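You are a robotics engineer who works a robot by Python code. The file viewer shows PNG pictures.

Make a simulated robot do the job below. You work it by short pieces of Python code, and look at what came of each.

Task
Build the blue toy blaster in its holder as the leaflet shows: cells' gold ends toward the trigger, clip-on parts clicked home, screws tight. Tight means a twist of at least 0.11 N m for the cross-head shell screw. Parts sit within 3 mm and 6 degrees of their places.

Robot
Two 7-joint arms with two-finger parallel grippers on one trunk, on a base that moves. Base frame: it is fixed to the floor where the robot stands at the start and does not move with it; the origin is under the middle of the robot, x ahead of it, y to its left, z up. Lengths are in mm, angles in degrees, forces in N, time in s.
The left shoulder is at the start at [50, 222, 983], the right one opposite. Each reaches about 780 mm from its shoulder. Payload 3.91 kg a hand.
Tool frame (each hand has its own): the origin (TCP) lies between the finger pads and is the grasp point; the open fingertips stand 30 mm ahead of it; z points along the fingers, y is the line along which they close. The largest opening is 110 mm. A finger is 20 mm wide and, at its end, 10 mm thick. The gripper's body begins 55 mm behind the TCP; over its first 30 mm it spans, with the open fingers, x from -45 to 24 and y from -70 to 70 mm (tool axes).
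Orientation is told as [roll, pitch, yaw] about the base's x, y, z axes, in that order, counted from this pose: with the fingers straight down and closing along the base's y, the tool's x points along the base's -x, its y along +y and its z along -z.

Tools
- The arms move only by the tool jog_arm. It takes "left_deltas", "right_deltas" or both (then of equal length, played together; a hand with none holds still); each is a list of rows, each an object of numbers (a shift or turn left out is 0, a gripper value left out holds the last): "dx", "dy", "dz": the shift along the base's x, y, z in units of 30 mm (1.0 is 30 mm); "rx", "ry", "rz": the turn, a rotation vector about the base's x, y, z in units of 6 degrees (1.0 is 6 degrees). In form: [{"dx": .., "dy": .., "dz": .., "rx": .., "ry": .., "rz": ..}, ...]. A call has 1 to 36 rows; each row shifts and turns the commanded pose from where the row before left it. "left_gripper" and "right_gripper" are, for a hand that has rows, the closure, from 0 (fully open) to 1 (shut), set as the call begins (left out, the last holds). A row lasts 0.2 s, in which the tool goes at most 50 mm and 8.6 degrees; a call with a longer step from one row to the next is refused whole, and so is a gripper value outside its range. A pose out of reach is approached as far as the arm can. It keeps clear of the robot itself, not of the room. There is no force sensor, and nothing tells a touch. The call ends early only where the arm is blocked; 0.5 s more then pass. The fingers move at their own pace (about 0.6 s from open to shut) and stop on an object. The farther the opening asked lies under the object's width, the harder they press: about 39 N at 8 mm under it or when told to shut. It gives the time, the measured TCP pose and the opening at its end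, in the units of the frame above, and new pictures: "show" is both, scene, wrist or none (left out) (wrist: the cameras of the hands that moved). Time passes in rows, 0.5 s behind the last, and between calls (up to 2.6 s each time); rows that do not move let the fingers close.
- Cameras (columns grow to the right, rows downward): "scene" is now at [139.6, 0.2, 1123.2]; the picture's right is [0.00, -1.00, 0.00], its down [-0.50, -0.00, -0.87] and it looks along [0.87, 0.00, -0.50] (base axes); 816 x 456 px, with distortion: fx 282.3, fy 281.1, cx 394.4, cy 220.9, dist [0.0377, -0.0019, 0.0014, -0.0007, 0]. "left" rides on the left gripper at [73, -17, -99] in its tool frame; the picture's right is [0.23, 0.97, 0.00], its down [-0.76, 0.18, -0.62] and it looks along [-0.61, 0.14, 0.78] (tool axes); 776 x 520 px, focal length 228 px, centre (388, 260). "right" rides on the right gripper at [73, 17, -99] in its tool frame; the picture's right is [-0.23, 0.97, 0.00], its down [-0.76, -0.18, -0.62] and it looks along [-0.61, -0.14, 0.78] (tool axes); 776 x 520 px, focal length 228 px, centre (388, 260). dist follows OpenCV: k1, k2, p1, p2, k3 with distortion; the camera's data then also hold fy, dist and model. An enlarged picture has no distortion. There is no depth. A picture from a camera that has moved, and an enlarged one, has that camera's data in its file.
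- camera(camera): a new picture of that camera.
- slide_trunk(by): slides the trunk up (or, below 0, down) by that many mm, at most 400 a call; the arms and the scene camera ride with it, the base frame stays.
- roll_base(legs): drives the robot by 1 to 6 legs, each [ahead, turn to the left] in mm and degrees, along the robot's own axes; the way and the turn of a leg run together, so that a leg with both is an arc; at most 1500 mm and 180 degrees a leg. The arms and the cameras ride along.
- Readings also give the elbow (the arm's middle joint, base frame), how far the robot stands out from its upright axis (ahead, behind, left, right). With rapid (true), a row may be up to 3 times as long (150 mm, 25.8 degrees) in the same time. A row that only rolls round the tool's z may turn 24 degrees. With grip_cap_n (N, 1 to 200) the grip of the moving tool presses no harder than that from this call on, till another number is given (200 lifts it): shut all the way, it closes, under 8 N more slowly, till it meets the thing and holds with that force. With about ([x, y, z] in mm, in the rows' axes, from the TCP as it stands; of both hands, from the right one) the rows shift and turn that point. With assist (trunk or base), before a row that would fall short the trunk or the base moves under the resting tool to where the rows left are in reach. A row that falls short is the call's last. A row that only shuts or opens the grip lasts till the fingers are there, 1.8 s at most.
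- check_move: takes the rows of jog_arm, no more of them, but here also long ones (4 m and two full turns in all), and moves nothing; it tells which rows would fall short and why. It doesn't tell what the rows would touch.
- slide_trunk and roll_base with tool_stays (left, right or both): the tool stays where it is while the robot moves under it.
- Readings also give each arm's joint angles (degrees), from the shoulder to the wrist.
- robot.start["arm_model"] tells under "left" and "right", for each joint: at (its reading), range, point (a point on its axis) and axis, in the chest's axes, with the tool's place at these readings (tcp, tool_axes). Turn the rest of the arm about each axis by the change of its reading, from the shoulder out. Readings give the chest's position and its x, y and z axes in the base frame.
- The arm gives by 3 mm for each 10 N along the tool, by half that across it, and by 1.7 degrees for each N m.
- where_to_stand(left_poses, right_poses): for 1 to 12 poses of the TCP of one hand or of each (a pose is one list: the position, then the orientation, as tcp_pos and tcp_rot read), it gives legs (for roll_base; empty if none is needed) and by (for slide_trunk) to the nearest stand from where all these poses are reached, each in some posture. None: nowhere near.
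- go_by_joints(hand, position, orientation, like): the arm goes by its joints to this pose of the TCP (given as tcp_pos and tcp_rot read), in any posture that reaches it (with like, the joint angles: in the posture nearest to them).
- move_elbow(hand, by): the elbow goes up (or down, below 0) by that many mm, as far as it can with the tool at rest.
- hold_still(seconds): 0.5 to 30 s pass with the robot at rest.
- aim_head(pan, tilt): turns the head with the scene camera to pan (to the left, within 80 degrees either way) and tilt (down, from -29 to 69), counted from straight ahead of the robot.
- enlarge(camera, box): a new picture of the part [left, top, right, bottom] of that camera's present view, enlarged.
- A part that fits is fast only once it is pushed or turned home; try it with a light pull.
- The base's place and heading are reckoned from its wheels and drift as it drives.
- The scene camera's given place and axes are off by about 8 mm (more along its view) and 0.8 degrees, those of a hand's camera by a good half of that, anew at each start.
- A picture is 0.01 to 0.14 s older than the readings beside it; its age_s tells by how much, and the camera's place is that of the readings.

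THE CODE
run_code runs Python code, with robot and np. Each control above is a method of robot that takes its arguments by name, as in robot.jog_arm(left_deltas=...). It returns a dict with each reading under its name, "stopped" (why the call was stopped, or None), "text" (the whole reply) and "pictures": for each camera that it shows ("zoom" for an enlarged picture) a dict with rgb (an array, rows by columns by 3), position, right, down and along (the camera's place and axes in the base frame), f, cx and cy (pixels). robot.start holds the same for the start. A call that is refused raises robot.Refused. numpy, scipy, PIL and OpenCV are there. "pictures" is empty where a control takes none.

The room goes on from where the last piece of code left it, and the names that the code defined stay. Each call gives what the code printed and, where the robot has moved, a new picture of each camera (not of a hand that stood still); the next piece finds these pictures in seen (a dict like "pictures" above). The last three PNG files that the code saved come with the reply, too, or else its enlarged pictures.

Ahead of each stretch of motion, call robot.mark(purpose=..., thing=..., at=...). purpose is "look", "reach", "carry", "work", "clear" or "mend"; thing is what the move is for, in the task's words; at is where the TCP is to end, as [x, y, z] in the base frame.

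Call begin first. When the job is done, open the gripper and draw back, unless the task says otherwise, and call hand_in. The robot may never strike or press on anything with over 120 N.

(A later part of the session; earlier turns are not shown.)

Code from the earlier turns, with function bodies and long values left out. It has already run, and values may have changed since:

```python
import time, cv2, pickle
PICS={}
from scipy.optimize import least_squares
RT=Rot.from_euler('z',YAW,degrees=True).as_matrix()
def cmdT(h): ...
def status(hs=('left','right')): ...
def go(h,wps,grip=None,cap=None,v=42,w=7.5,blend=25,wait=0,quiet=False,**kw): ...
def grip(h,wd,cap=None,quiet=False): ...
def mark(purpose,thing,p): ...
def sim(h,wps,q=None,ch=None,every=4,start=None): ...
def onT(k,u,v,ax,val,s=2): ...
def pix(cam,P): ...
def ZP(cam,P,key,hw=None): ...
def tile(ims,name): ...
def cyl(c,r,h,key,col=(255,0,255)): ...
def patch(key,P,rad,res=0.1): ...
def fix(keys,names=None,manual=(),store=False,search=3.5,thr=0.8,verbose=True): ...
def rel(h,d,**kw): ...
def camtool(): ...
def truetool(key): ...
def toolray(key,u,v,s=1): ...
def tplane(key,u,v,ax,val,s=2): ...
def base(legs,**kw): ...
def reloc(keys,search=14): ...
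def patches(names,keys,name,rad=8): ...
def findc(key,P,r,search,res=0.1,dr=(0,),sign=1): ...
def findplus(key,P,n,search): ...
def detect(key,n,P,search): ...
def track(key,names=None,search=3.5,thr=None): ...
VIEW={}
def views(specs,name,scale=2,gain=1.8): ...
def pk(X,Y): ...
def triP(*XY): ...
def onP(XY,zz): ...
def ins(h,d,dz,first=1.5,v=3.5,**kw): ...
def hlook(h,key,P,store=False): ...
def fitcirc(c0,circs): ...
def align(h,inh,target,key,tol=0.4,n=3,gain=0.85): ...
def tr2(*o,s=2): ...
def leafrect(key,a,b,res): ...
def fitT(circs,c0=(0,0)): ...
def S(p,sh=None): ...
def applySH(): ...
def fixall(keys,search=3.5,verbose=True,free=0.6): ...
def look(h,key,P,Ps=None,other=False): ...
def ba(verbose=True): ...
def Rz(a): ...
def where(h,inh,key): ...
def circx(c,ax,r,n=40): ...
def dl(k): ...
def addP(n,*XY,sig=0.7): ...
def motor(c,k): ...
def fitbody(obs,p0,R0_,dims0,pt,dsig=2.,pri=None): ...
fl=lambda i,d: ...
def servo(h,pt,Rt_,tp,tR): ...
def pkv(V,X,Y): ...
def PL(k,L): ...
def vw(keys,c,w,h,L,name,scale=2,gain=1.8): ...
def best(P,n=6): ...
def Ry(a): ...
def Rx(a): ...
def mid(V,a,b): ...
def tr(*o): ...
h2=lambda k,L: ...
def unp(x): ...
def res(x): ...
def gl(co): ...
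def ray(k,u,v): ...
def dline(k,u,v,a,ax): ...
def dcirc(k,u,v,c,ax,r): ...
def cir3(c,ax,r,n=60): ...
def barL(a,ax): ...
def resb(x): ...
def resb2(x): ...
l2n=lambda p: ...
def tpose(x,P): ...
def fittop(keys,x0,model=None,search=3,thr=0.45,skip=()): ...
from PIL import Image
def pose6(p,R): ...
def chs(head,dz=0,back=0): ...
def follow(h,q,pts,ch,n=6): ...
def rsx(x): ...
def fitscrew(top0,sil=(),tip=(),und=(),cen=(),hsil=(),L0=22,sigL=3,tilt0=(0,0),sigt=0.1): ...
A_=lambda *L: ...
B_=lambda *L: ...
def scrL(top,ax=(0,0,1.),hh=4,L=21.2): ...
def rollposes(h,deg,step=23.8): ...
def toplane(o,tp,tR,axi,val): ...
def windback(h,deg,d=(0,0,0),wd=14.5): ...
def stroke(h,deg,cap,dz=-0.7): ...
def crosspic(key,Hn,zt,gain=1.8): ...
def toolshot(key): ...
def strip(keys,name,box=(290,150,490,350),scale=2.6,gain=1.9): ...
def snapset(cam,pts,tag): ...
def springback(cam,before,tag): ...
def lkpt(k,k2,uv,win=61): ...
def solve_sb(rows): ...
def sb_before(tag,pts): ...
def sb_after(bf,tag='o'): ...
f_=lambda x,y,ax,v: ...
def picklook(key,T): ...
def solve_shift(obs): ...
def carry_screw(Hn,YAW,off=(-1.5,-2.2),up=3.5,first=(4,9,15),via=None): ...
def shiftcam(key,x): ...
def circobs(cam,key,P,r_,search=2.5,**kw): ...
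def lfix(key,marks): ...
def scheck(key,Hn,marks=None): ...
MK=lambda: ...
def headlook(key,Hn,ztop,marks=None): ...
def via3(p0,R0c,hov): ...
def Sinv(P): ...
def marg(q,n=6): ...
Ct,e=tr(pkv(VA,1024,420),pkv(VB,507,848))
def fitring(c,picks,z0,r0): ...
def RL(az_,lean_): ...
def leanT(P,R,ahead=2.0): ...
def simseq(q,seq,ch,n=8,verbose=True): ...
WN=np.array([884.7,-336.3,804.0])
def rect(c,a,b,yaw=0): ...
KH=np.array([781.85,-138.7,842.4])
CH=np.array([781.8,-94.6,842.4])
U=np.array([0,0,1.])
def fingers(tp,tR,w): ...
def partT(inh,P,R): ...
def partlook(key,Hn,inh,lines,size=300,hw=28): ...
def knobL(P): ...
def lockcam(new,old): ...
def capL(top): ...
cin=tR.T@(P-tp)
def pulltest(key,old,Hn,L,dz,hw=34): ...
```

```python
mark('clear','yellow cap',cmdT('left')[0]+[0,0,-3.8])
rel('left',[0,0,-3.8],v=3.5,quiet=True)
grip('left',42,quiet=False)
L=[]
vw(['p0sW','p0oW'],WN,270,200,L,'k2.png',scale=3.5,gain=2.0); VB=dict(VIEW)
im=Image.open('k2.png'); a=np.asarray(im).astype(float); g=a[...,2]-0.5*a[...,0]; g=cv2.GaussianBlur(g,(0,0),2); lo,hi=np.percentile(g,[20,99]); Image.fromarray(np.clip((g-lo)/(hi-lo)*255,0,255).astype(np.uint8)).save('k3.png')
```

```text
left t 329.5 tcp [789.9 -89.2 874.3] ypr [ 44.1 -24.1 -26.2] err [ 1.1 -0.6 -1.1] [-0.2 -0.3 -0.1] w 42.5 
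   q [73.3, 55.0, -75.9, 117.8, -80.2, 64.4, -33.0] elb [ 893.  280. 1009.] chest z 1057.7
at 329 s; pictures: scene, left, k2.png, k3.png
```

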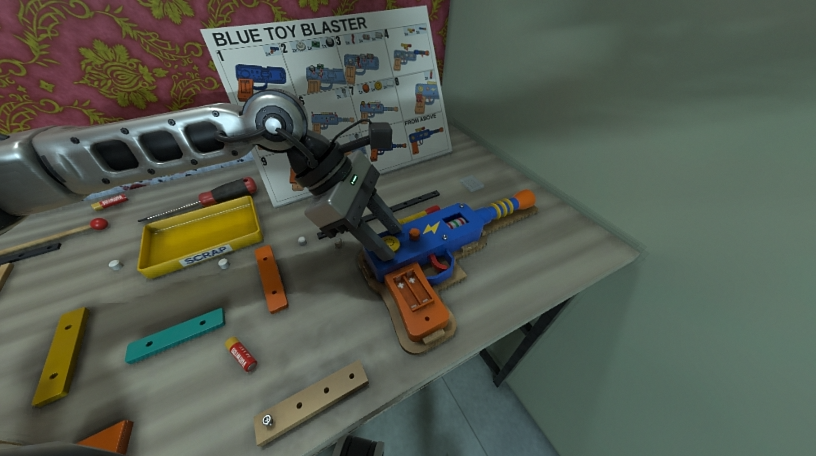

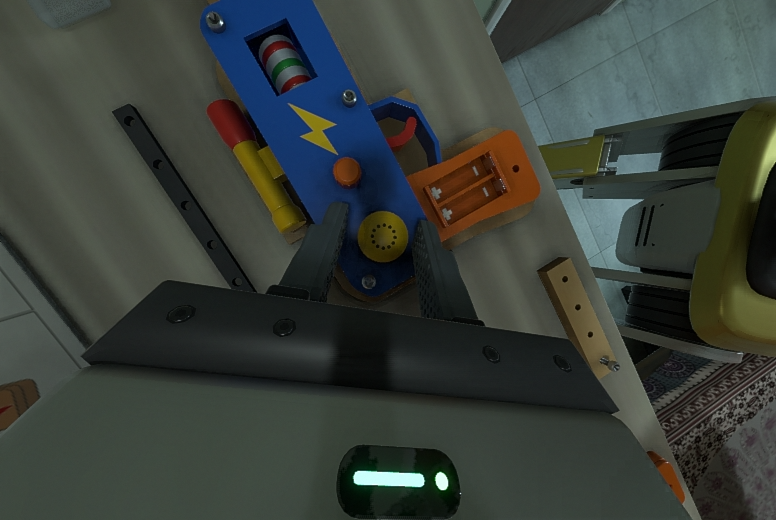

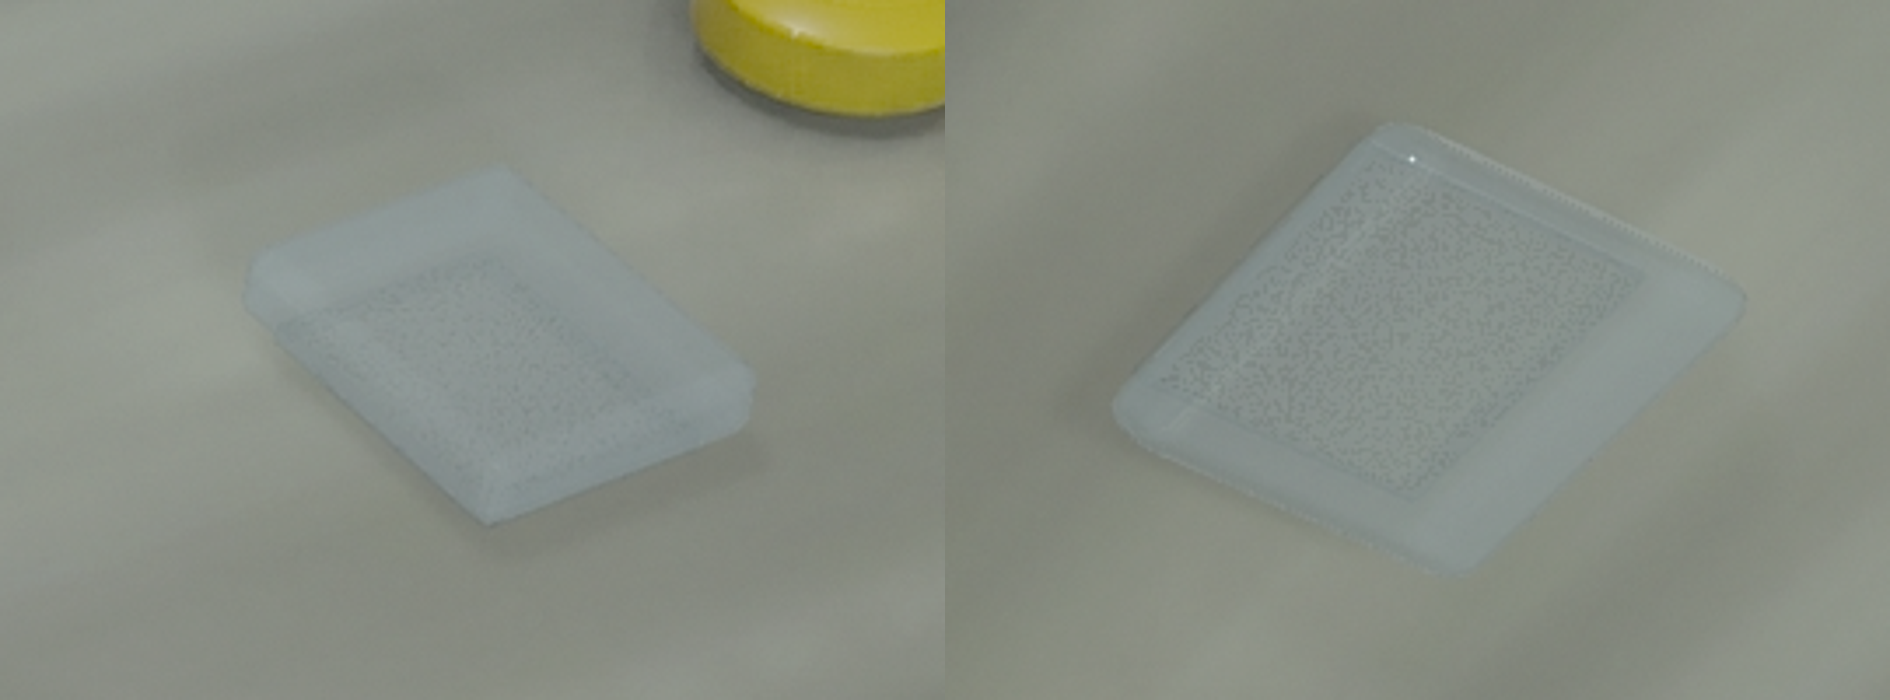

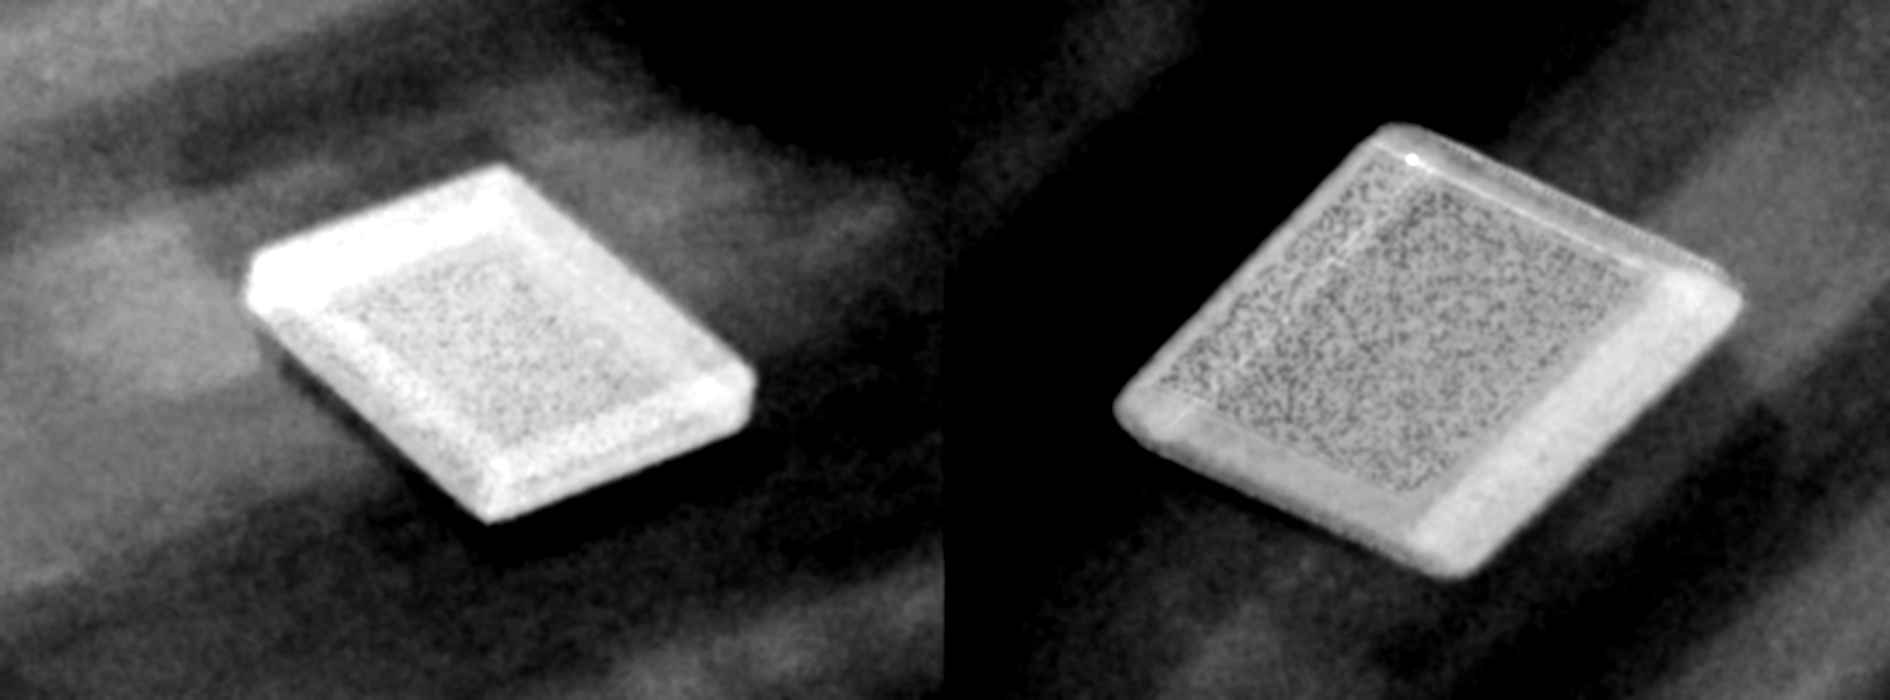

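```python
def winfit(edges,corn,x0,pri=None):
    # x: u,v,yaw,a,b,zt,zb,a2,b2,zp
    def rs(x):
        o=[]; Rw_=Rz(x[2]); c=np.r_[x[:2],0]
        for (k,u,v),side,lev in edges:
            z={'t':x[5],'b':x[6],'p':x[9]}[lev]; a,b=(x[7],x[8]) if lev=='p' else (x[3],x[4])
            q=Rw_.T@(onT(k,u,v,2,z,1)-c)
            o.append({'+u':q[0]-a/2,'-u':q[0]+a/2,'+v':q[1]-b/2,'-v':q[1]+b/2}[side]/0.2)
        for (k,u,v),su,sv in corn:
            q=Rw_.T@(onT(k,u,v,2,x[9],1)-c); o+=[(q[0]-su*x[7]/2)/0.3,(q[1]-sv*x[8]/2)/0.3]
        return np.r_[o,pri(x)]
    s=least_squares(rs,x0); J=s.jac; print('x',s.x.round(2)); print('sd',np.sqrt(np.diag(np.linalg.inv(J.T@J))).round(2)); print('res',s.fun.round(1)); return s.x
E=lambda V,side,lev,*L:[(pkv(V,*p),side,lev) for p in L]
ed=E(VB,'+u','t',(290,238),(470,172),(1730,322),(1485,562))+E(VB,'-v','t',(535,187),(730,355),(1425,570),(1170,460))+E(VB,'-u','b',(520,515),(720,438),(1360,145),(1135,378))+E(VB,'+v','b',(265,325),(470,508),(1440,135),(1715,268))
co=[(pkv(VB,1648,275),1,1),(pkv(VB,1412,503),1,-1),(pkv(VB,1378,152),-1,1),(pkv(VB,1148,383),-1,-1),(pkv(VB,497,252),1,-1),(pkv(VB,275,333),1,1)]
xw=winfit(ed,co,[884.7,-337.5,0,41.3,33,807.8,803.3,33.6,25.7,800.3],lambda x:[(x[9]-800.3)/0.3])
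def winL(x): return [rect([x[0],x[1],x[5]],x[3],x[4],x[2]),rect([x[0],x[1],x[6]],x[3],x[4],x[2]),rect([x[0],x[1],x[9]],x[7],x[8],x[2])]
vw(['p0sW','p0oW'],WN,270,200,winL(xw),'k2.png',scale=3.5,gain=2.0)
```

```text
x [ 881.93 -335.81   -0.24   42.08   33.51  809.99  805.3    33.5    27.01  802.38]
sd [0.15 0.1  0.17 0.39 0.25 0.23 0.24 0.26 0.25 0.16]
res [-0.5  1.1 -2.8  0.6 -2.7  0.4  1.5  0.8 -1.2 -0.3 -0.5  0.3 -0.8 -1.1  1.7  0.2  2.3 -0.2  2.2  1.3  1.9 -0.8  0.6  2.1 -0.8 -3.4 -1.3  1.1  6.9]
at 329 s; pictures: k2.png
```

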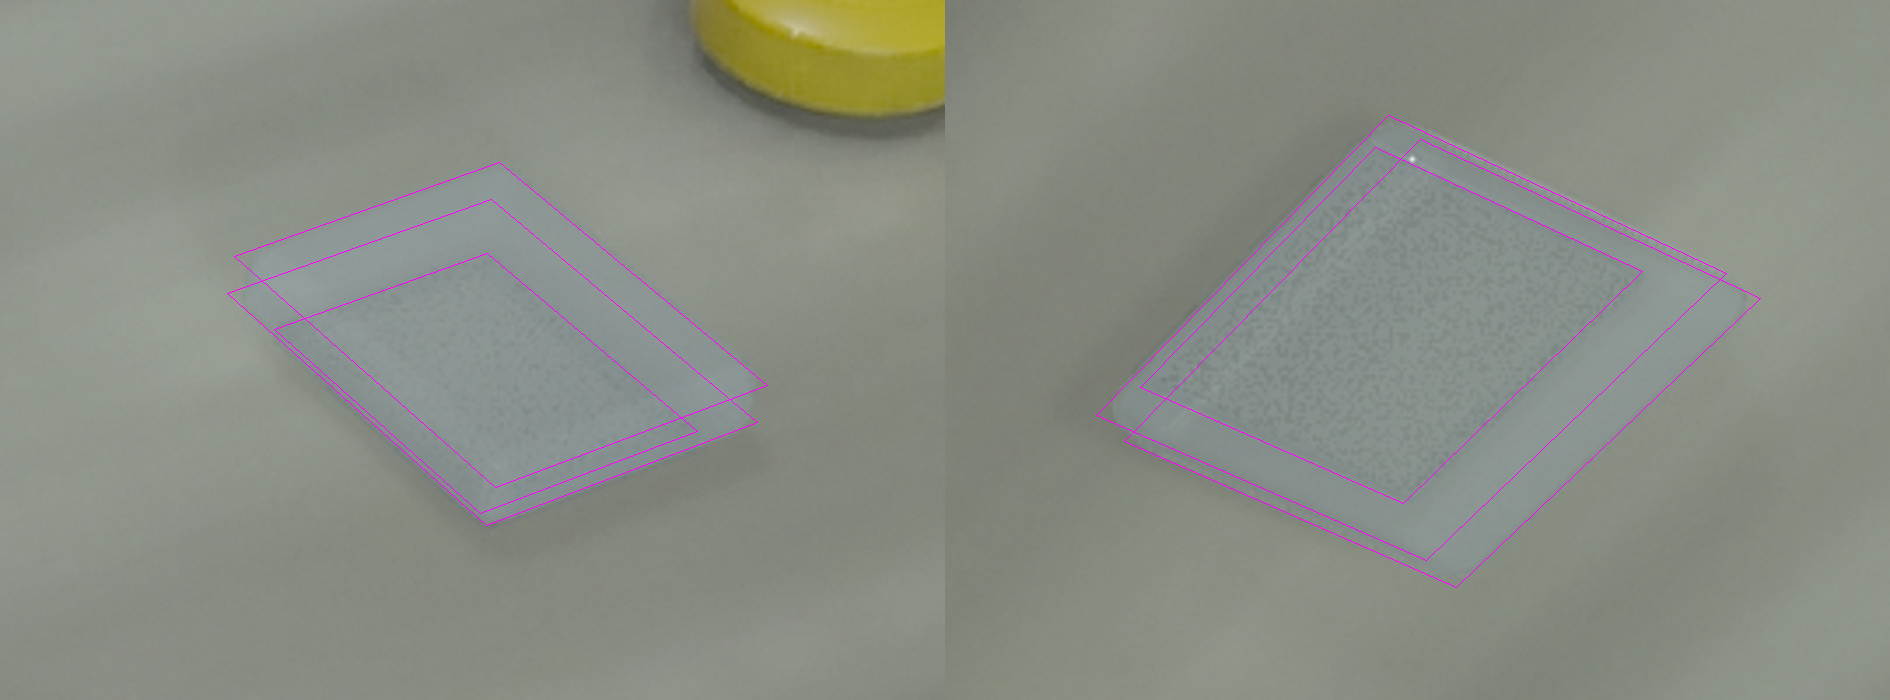

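```python
xw=winfit(ed,co,[884.7,-337.5,0,41.3,33,807.8,803.3,33.6,25.7,800.3],lambda x:[(x[9]-800.3)/30])
vw(['p0sW','p0oW'],WN,270,200,winL(xw),'k2.png',scale=3.5,gain=2.0)
print(best([884,-337,805],10))
```

```text
x [ 881.32 -335.49   -0.17   41.96   33.43  810.55  805.81   33.3    26.95  803.23]
sd [0.17 0.11 0.17 0.39 0.25 0.24 0.25 0.26 0.25 0.19]
res [ 0.   1.5 -2.4  0.8 -1.8  1.5  0.2 -0.3 -0.6  0.1 -0.1  0.5 -0.  -0.1  0.7 -1.   1.7 -0.8  1.5  0.7  0.8 -1.3 -0.6  1.7 -1.3 -1.8 -1.7  2.6  0.1]
[(np.float64(5.2), 'sb9o', 'left'), (np.float64(5.18), 'sb9', 'left'), (np.float64(3.09), 's1e', 'scene'), (np.float64(2.88), 's6', 'scene'), (np.float64(2.85), 'l50s', 'scene'), (np.float64(2.85), 'l48s', 'scene'), (np.float64(2.85), 'l47s', 'scene'), (np.float64(2.85), 'l42s', 'scene'), (np.float64(2.84), 'l54s', 'scene'), (np.float64(2.84), 'l53s', 'scene')]
at 329 s; pictures: k2.png
```

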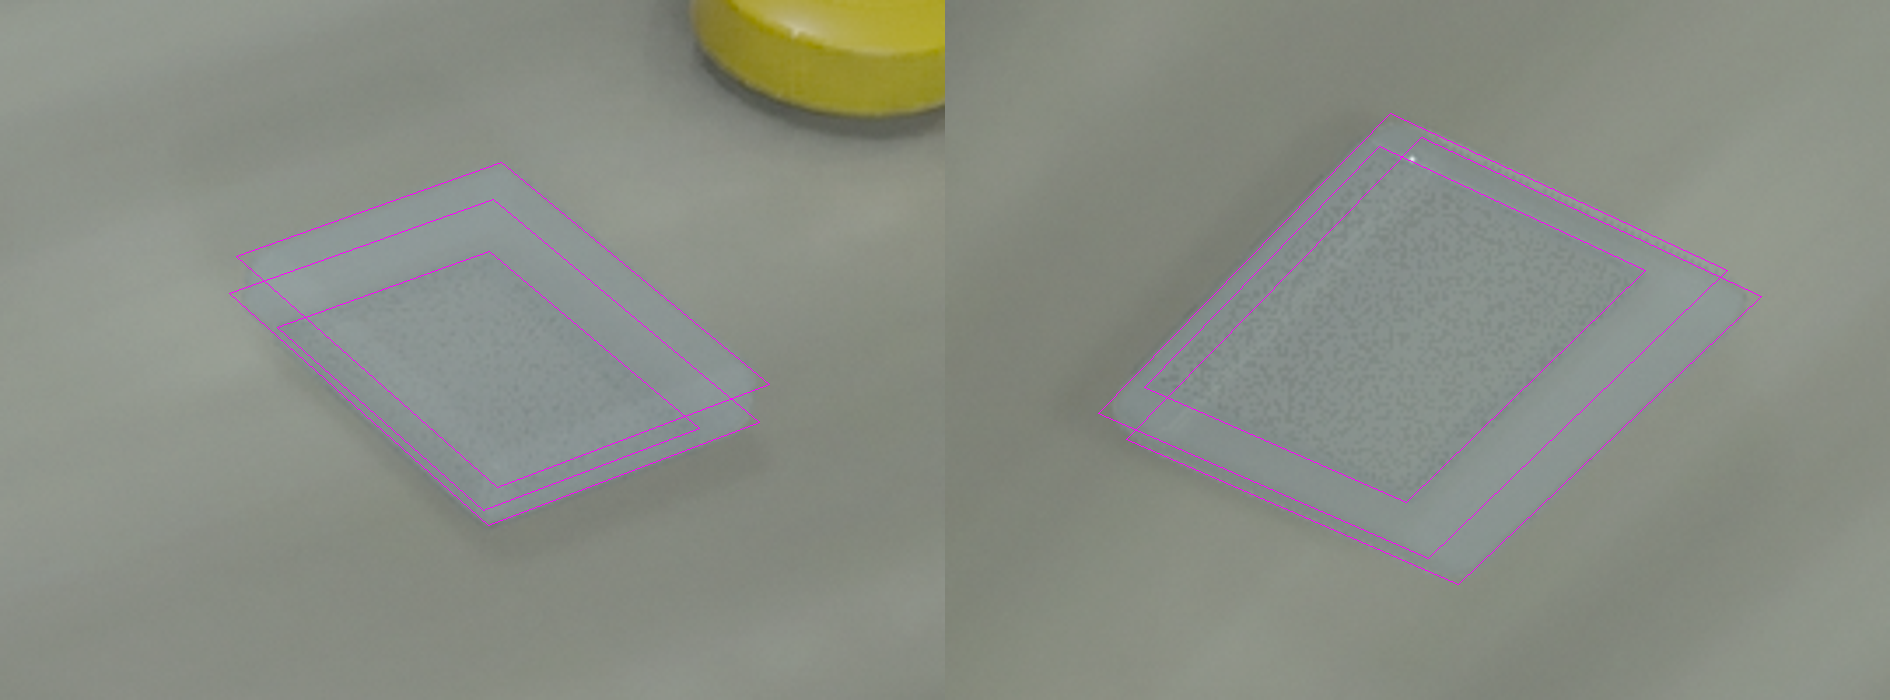

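```python
L=winL(xw)+capL(Ct)
ks=[k for k in ('n1s','n1o','k1s','k1r','p0sW','p0oW') if k in PICS]
for k in ks+['sb9']: print(k,PICS[k]['grp'],(RT.T@PICS[k]['p']).round(1))
vw(['n1s','n1o','p0sW'],WN+[8,-20,0],280,260,L,'k.png',scale=2.3,gain=2.0)
vw(['k1s','k1r'],WN+[8,-20,0],280,260,L,'k2.png',scale=3.3,gain=2.0)
vw(['sb9'],WN,400,330,L,'k3.png',scale=2.5,gain=2.0); VC=dict(VIEW)
```

```text
n1s ('scene', 302.9) [ 535.5   18.5 1172.8]
n1o ('right', 302.9) [ 479.4 -259.9 1198.4]
k1s ('scene', 292.1) [ 535.9   18.7 1337.2]
k1r ('right', 292.1) [ 479.3 -260.  1197.9]
p0sW ('scene', 317.7) [ 535.6   18.4 1174.2]
p0oW ('right', 317.7) [ 479.4 -259.9 1197.4]
sb9 ('left', 194.8) [ 706.7 -228.8  968.2]
at 329 s; pictures: k.png, k2.png, k3.png
```

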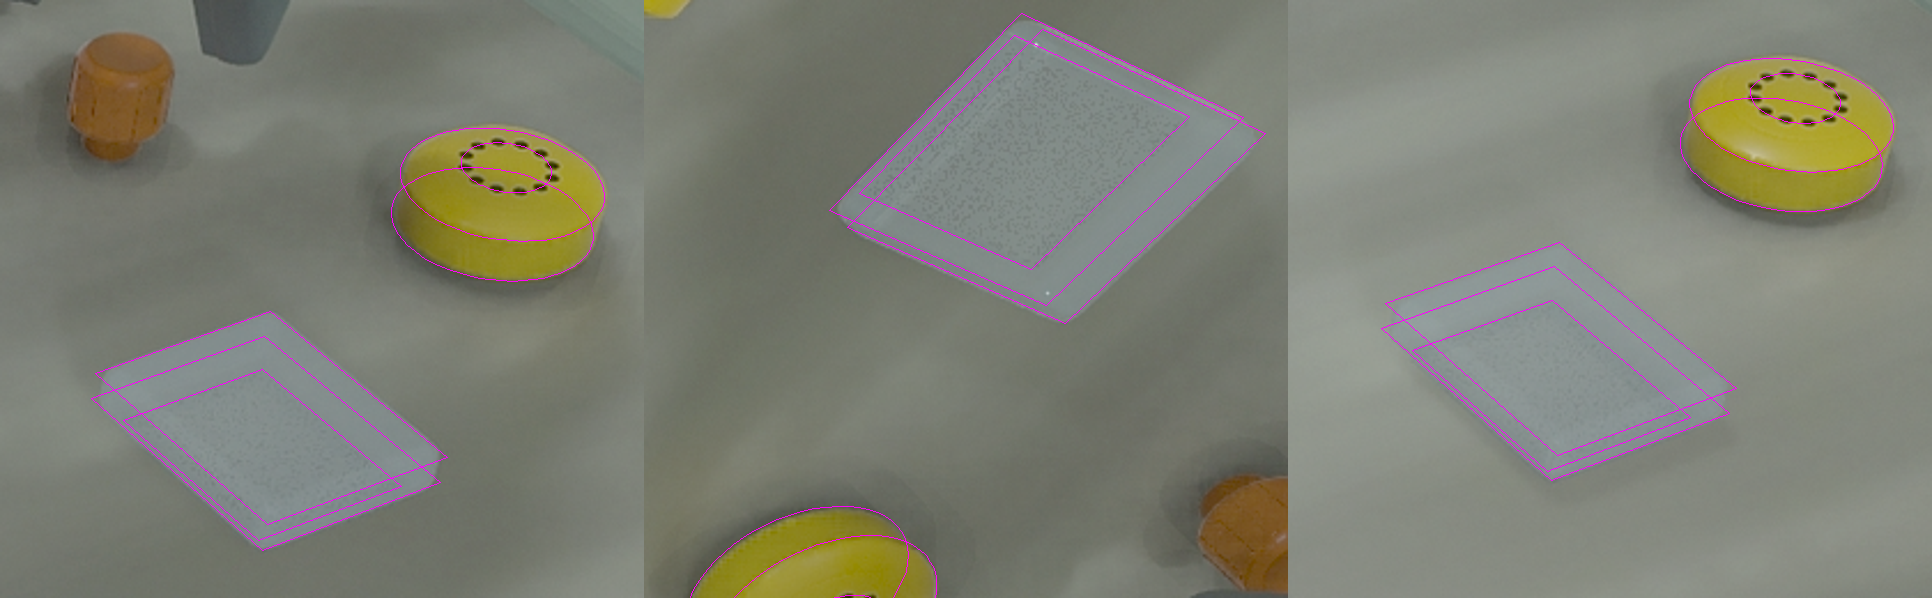

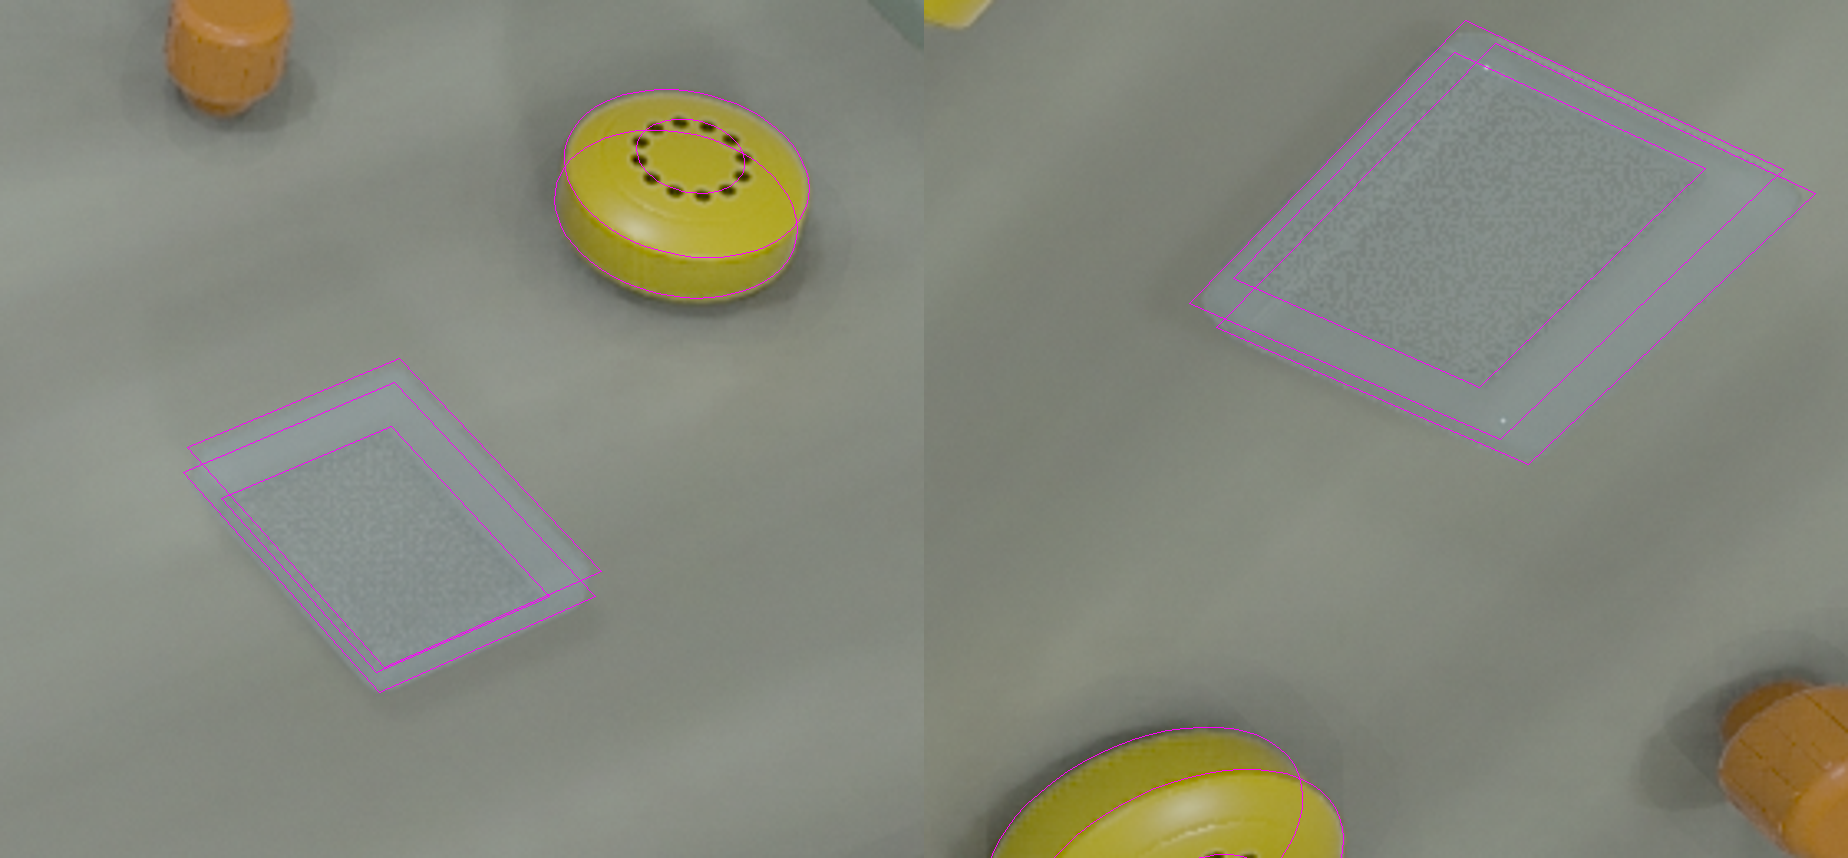

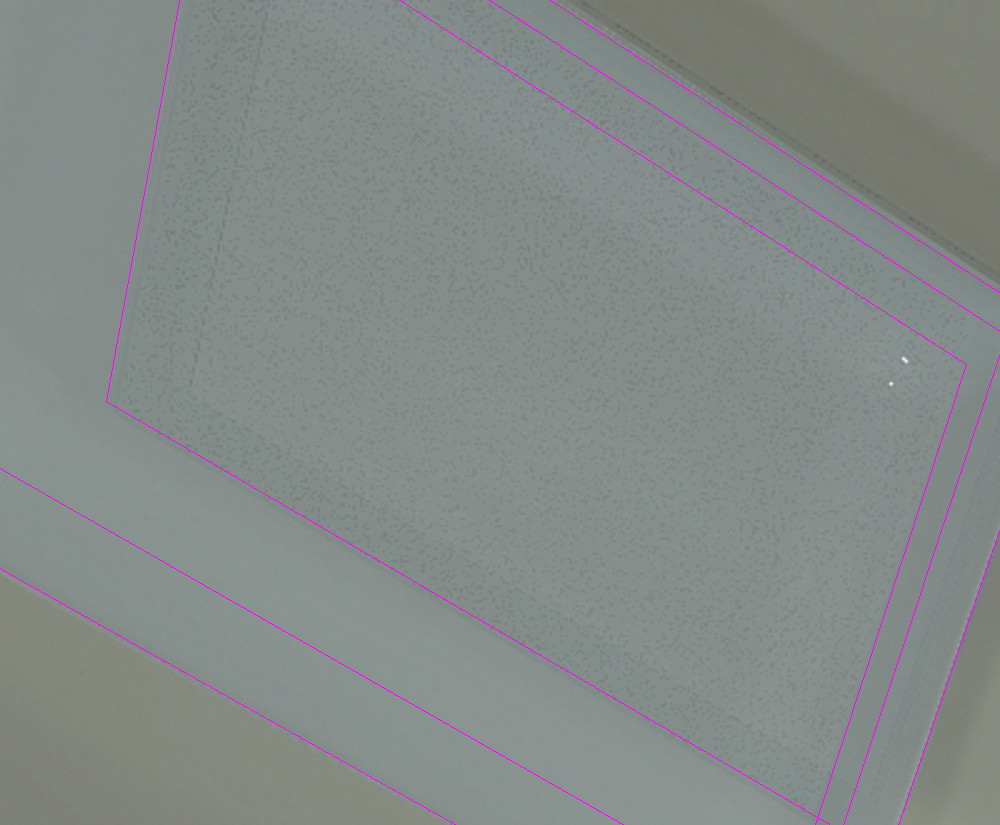

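```python
Rw=RL(-90,15); WN=np.array([xw[0],xw[1],806.9]); w0=leanT(WN,Rw,ahead=4); print(w0)
p0,R0c=cmdT('left'); off=np.array([1.5,0,-0.5])
wps=[(p0+[2,2,20],R0c),(p0+[18,-45,34],RL(-122,31)),(w0+[-15,35,52],RL(-94,17)),(w0+12*U-off,Rw)]
sim('left',wps,every=2)
mark('reach','clear window',w0)
go('left',wps,grip=53,wait=1,blend=15)
Wc=np.array([xw[0],xw[1],808])
tp,tR=look('left','q1',[Wc+[38,30,10],Wc-[38,30,8],Wc+[-38,30,10],Wc+[38,-30,-8]],other=True)
L=winL(xw)+fingers(tp,tR,53)
vw(['q1'],Wc,700,450,L,'k2.png',scale=2); VB=dict(VIEW)
vw(['q1s','q1o'],Wc+5*U,330,280,L,'k.png',scale=2.8); VA=dict(VIEW)
```

```text
[ 881.32 -333.38  838.47]
0 [793. -94. 892.] [ 76.  54. -75. 117. -79.  67. -31.] e0.0 elb [ 897.  274. 1015.]
2 [ 816. -158.  907.] [ 82.  41. -78. 105. -86.  71. -15.] e0.0 elb [ 904.  204. 1031.]
4 [ 841. -229.  898.] [ 86.  26. -81.  87. -91.  74.  -6.] e0.0 elb [ 892.  127. 1042.]
6 [ 866. -298.  886.] [ 88.   8. -85.  60. -93.  77.  -4.] e0.0 elb [ 852.   45. 1051.]
8 [ 880. -333.  851.] [ 86.  -4. -86.  36. -93.  75. -11.] e0.0 elb [ 808.   -5. 1039.]
left t 331.7 tcp [ 880.6 -334.   850. ] ypr [ 89.5  -0.  -15.1] err [ 0.8 -0.6 -1. ] [-0.1 -0.1 -0.5] w 53.5 
   q [86.2, -4.5, -86.1, 35.7, -92.7, 74.6, -11.4] elb [ 807.   -5. 1039.] chest z 1056.0
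shell [ 0.51 -0.27 -0.09]
  q1w {}
  q1sw {'strip1': 0.17, 'strip2': 0.21, 'strip3': 0.16, 'strip7': 0.06, 'strip8': 0.11, 'ohole': 0.07, 'ohole2': 0.04, 'plusL': 0.05, 'plusR': 0.03}
  q1ow {'strip1': 0.2, 'strip2': 0.02, 'strip3': 0.09, 'strip7': 0.05, 'plusR': 0.03}
true tool [ 879.57 -331.97  849.54] [ 89.58   0.07 -15.01]
at 332 s; pictures: scene, left, k2.png, k.png
```

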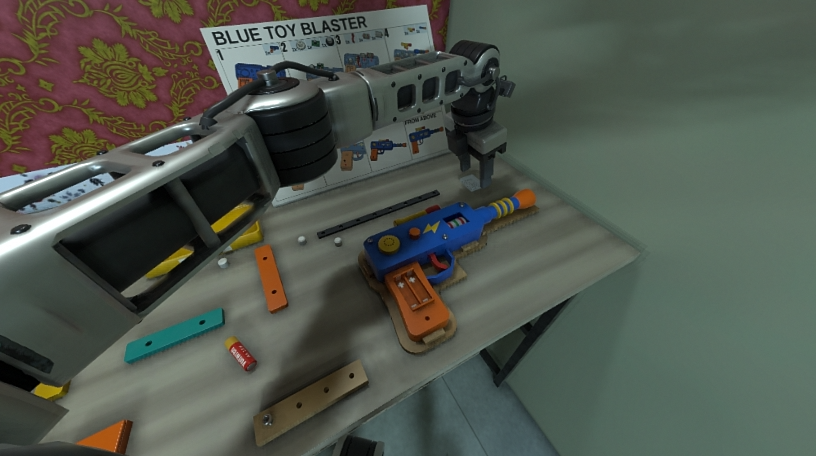

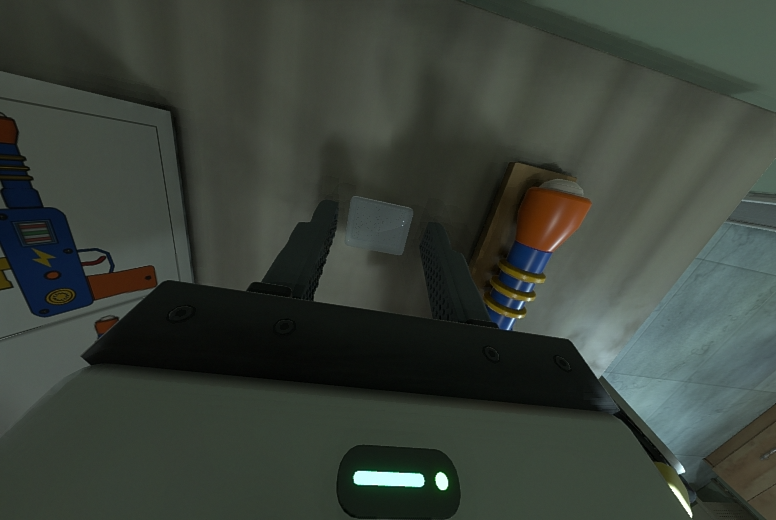

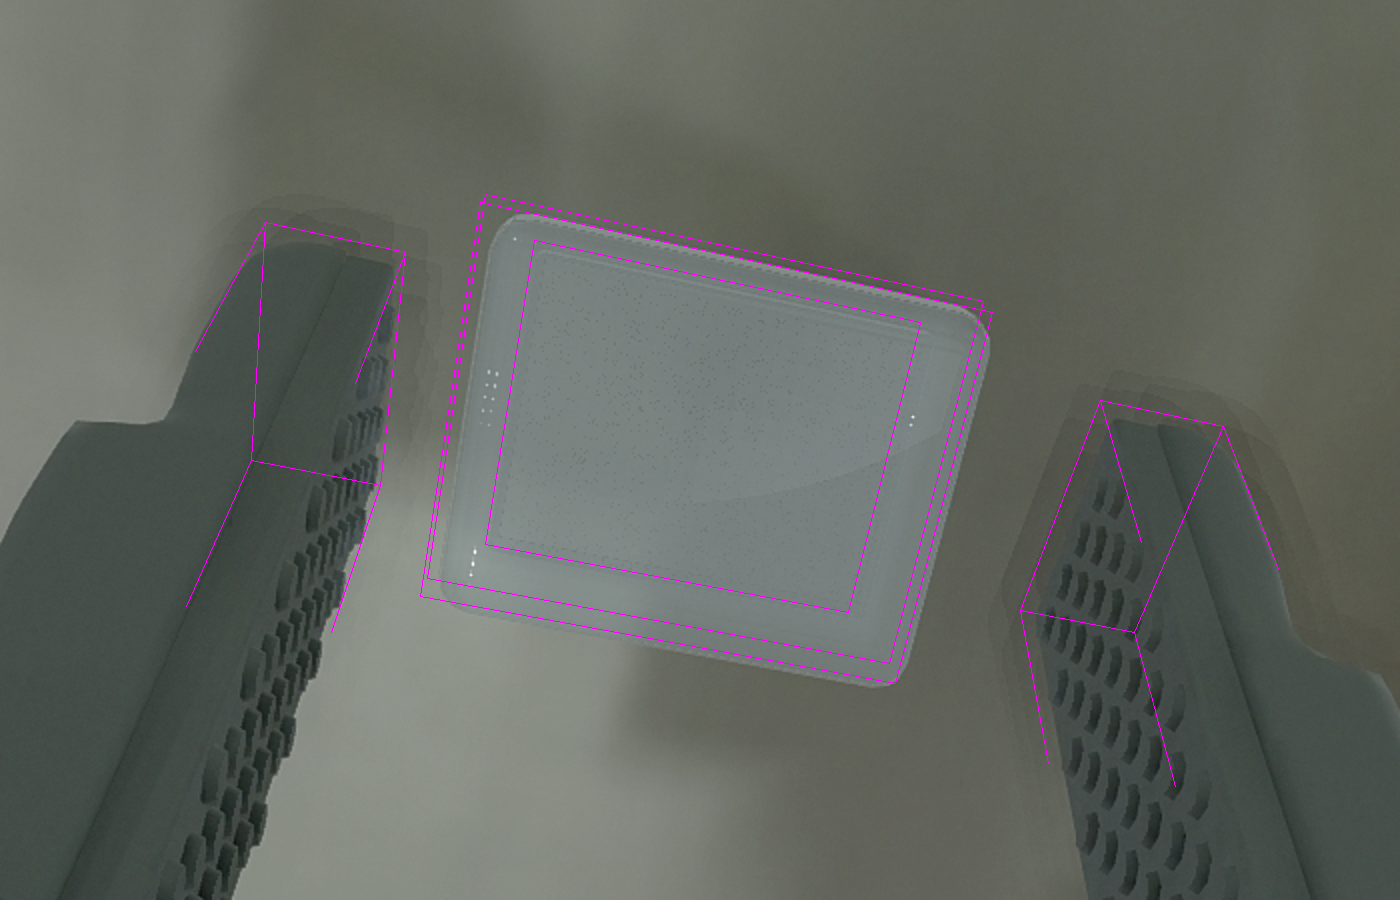

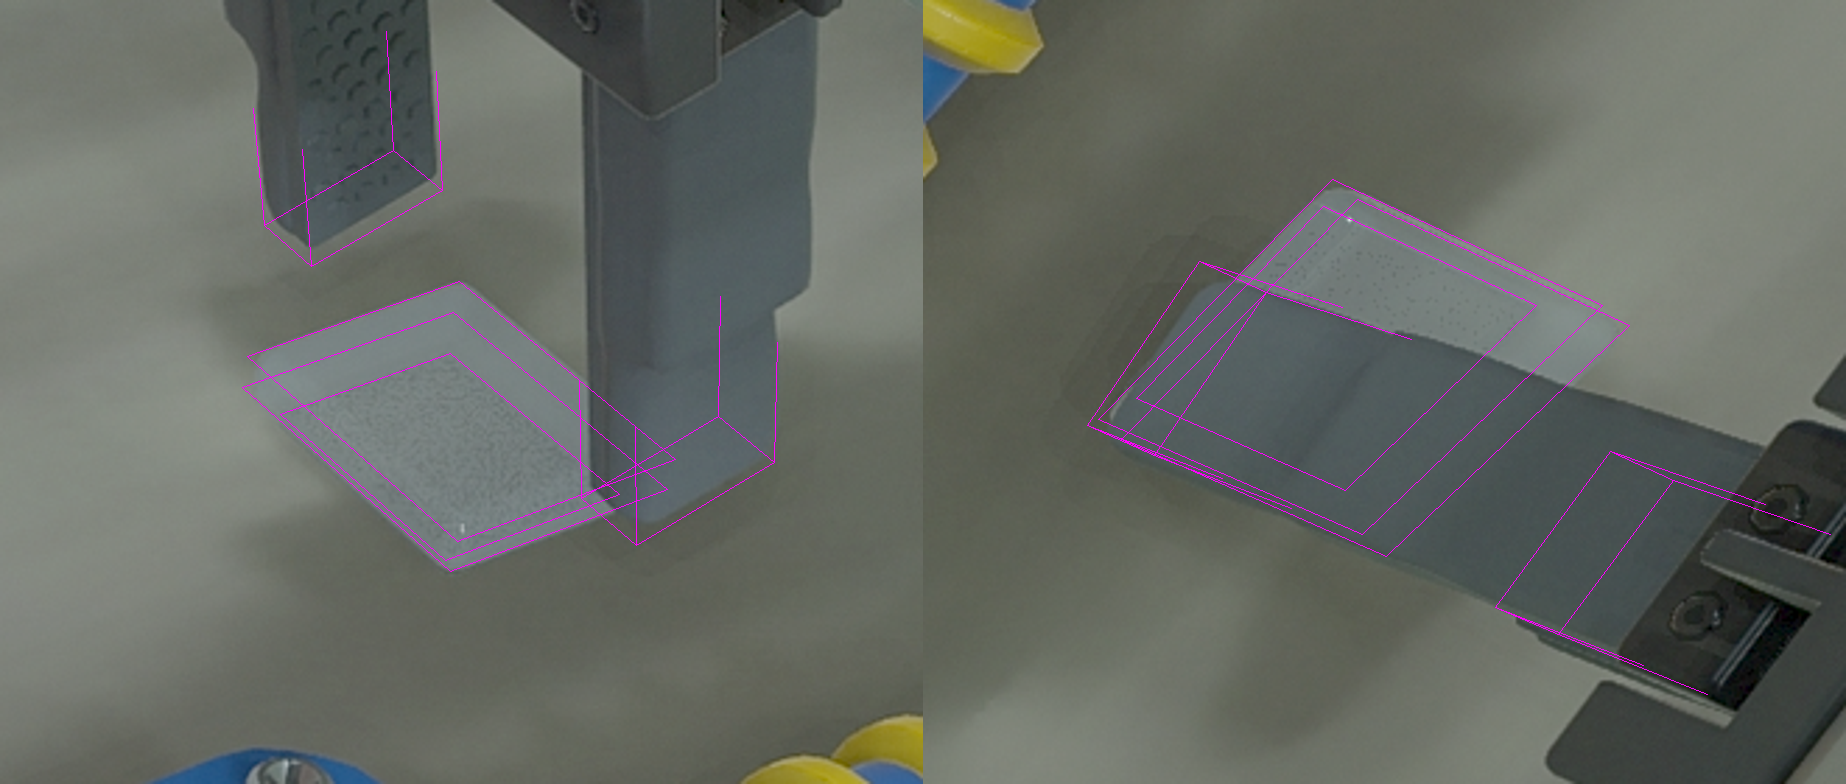

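```python
edL=E(VB,'+u','t',(485,280),(447,560))+E(VB,'-u','t',(984,375),(912,650))+E(VB,'-v','b',(560,218),(940,298))+E(VB,'+v','t',(490,617),(860,684))
xq=winfit(edL,[],xw,lambda x:np.r_[(x[5:]-xw[5:])/0.01])
d=np.r_[xw[:2]-xq[:2],0]; print(d); tp=tp+d
pg=servo('left',leanT(WN,Rw,ahead=4),Rw,tp,tR); pg=(pg[0],Rw); print(pg[0]-cmdT('left')[0])
go('left',[(pg[0]+6*U,Rw),pg],v=10,blend=3,wait=1,quiet=True)
tp,tR=look('left','q2',[Wc+[38,30,10],Wc-[38,30,8],Wc+[-38,30,10],Wc+[38,-30,-8]],other=True); status(['left'])
L=winL(xw)+fingers(tp,tR,53)
vw(['q2'],Wc,700,450,L,'k2.png',scale=2); VB=dict(VIEW)
vw(['q2s','q2o'],Wc+5*U,330,280,L,'k.png',scale=2.8); VA=dict(VIEW)
```

```text
x [ 880.3  -334.9     0.11   41.12   33.54  810.55  805.81   33.3    26.95  803.23]
sd [0.1  0.1  0.28 0.2  0.2  0.01 0.01 0.01 0.01 0.01]
res [ 0.7 -0.7 -0.2  0.2 -0.1  0.1 -0.3  0.3  0.   0.   0.   0.   0. ]
[ 1.02 -0.59  0.  ]
[  0.74  -0.82 -11.07]
shell [ 0.52 -0.26 -0.11]
  q2w {}
  q2sw {'strip1': 0.16, 'strip2': 0.22, 'strip3': 0.18, 'strip7': 0.07, 'strip8': 0.15, 'ohole': 0.09, 'ohole2': 0.03, 'plusL': 0.06, 'plusR': 0.06}
  q2ow {'strip1': 0.11, 'strip2': 0.24, 'strip3': 0.17, 'strip7': 0.05, 'plusR': 0.06}
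true tool [ 881.47 -333.71  839.18] [ 89.66   0.04 -15.11]
left t 332.7 tcp [ 879.5 -333.7  838.8] ypr [ 89.5   0.1 -15.2] err [-1.   0.5 -1.1] [-0.2 -0.2 -0.5] w 53.5 
   q [85.2, -4.6, -86.5, 35.3, -93.1, 73.5, -11.7] elb [ 808.   -4. 1032.] chest z 1056.0
at 333 s; pictures: scene, left, k2.png, k.png
```

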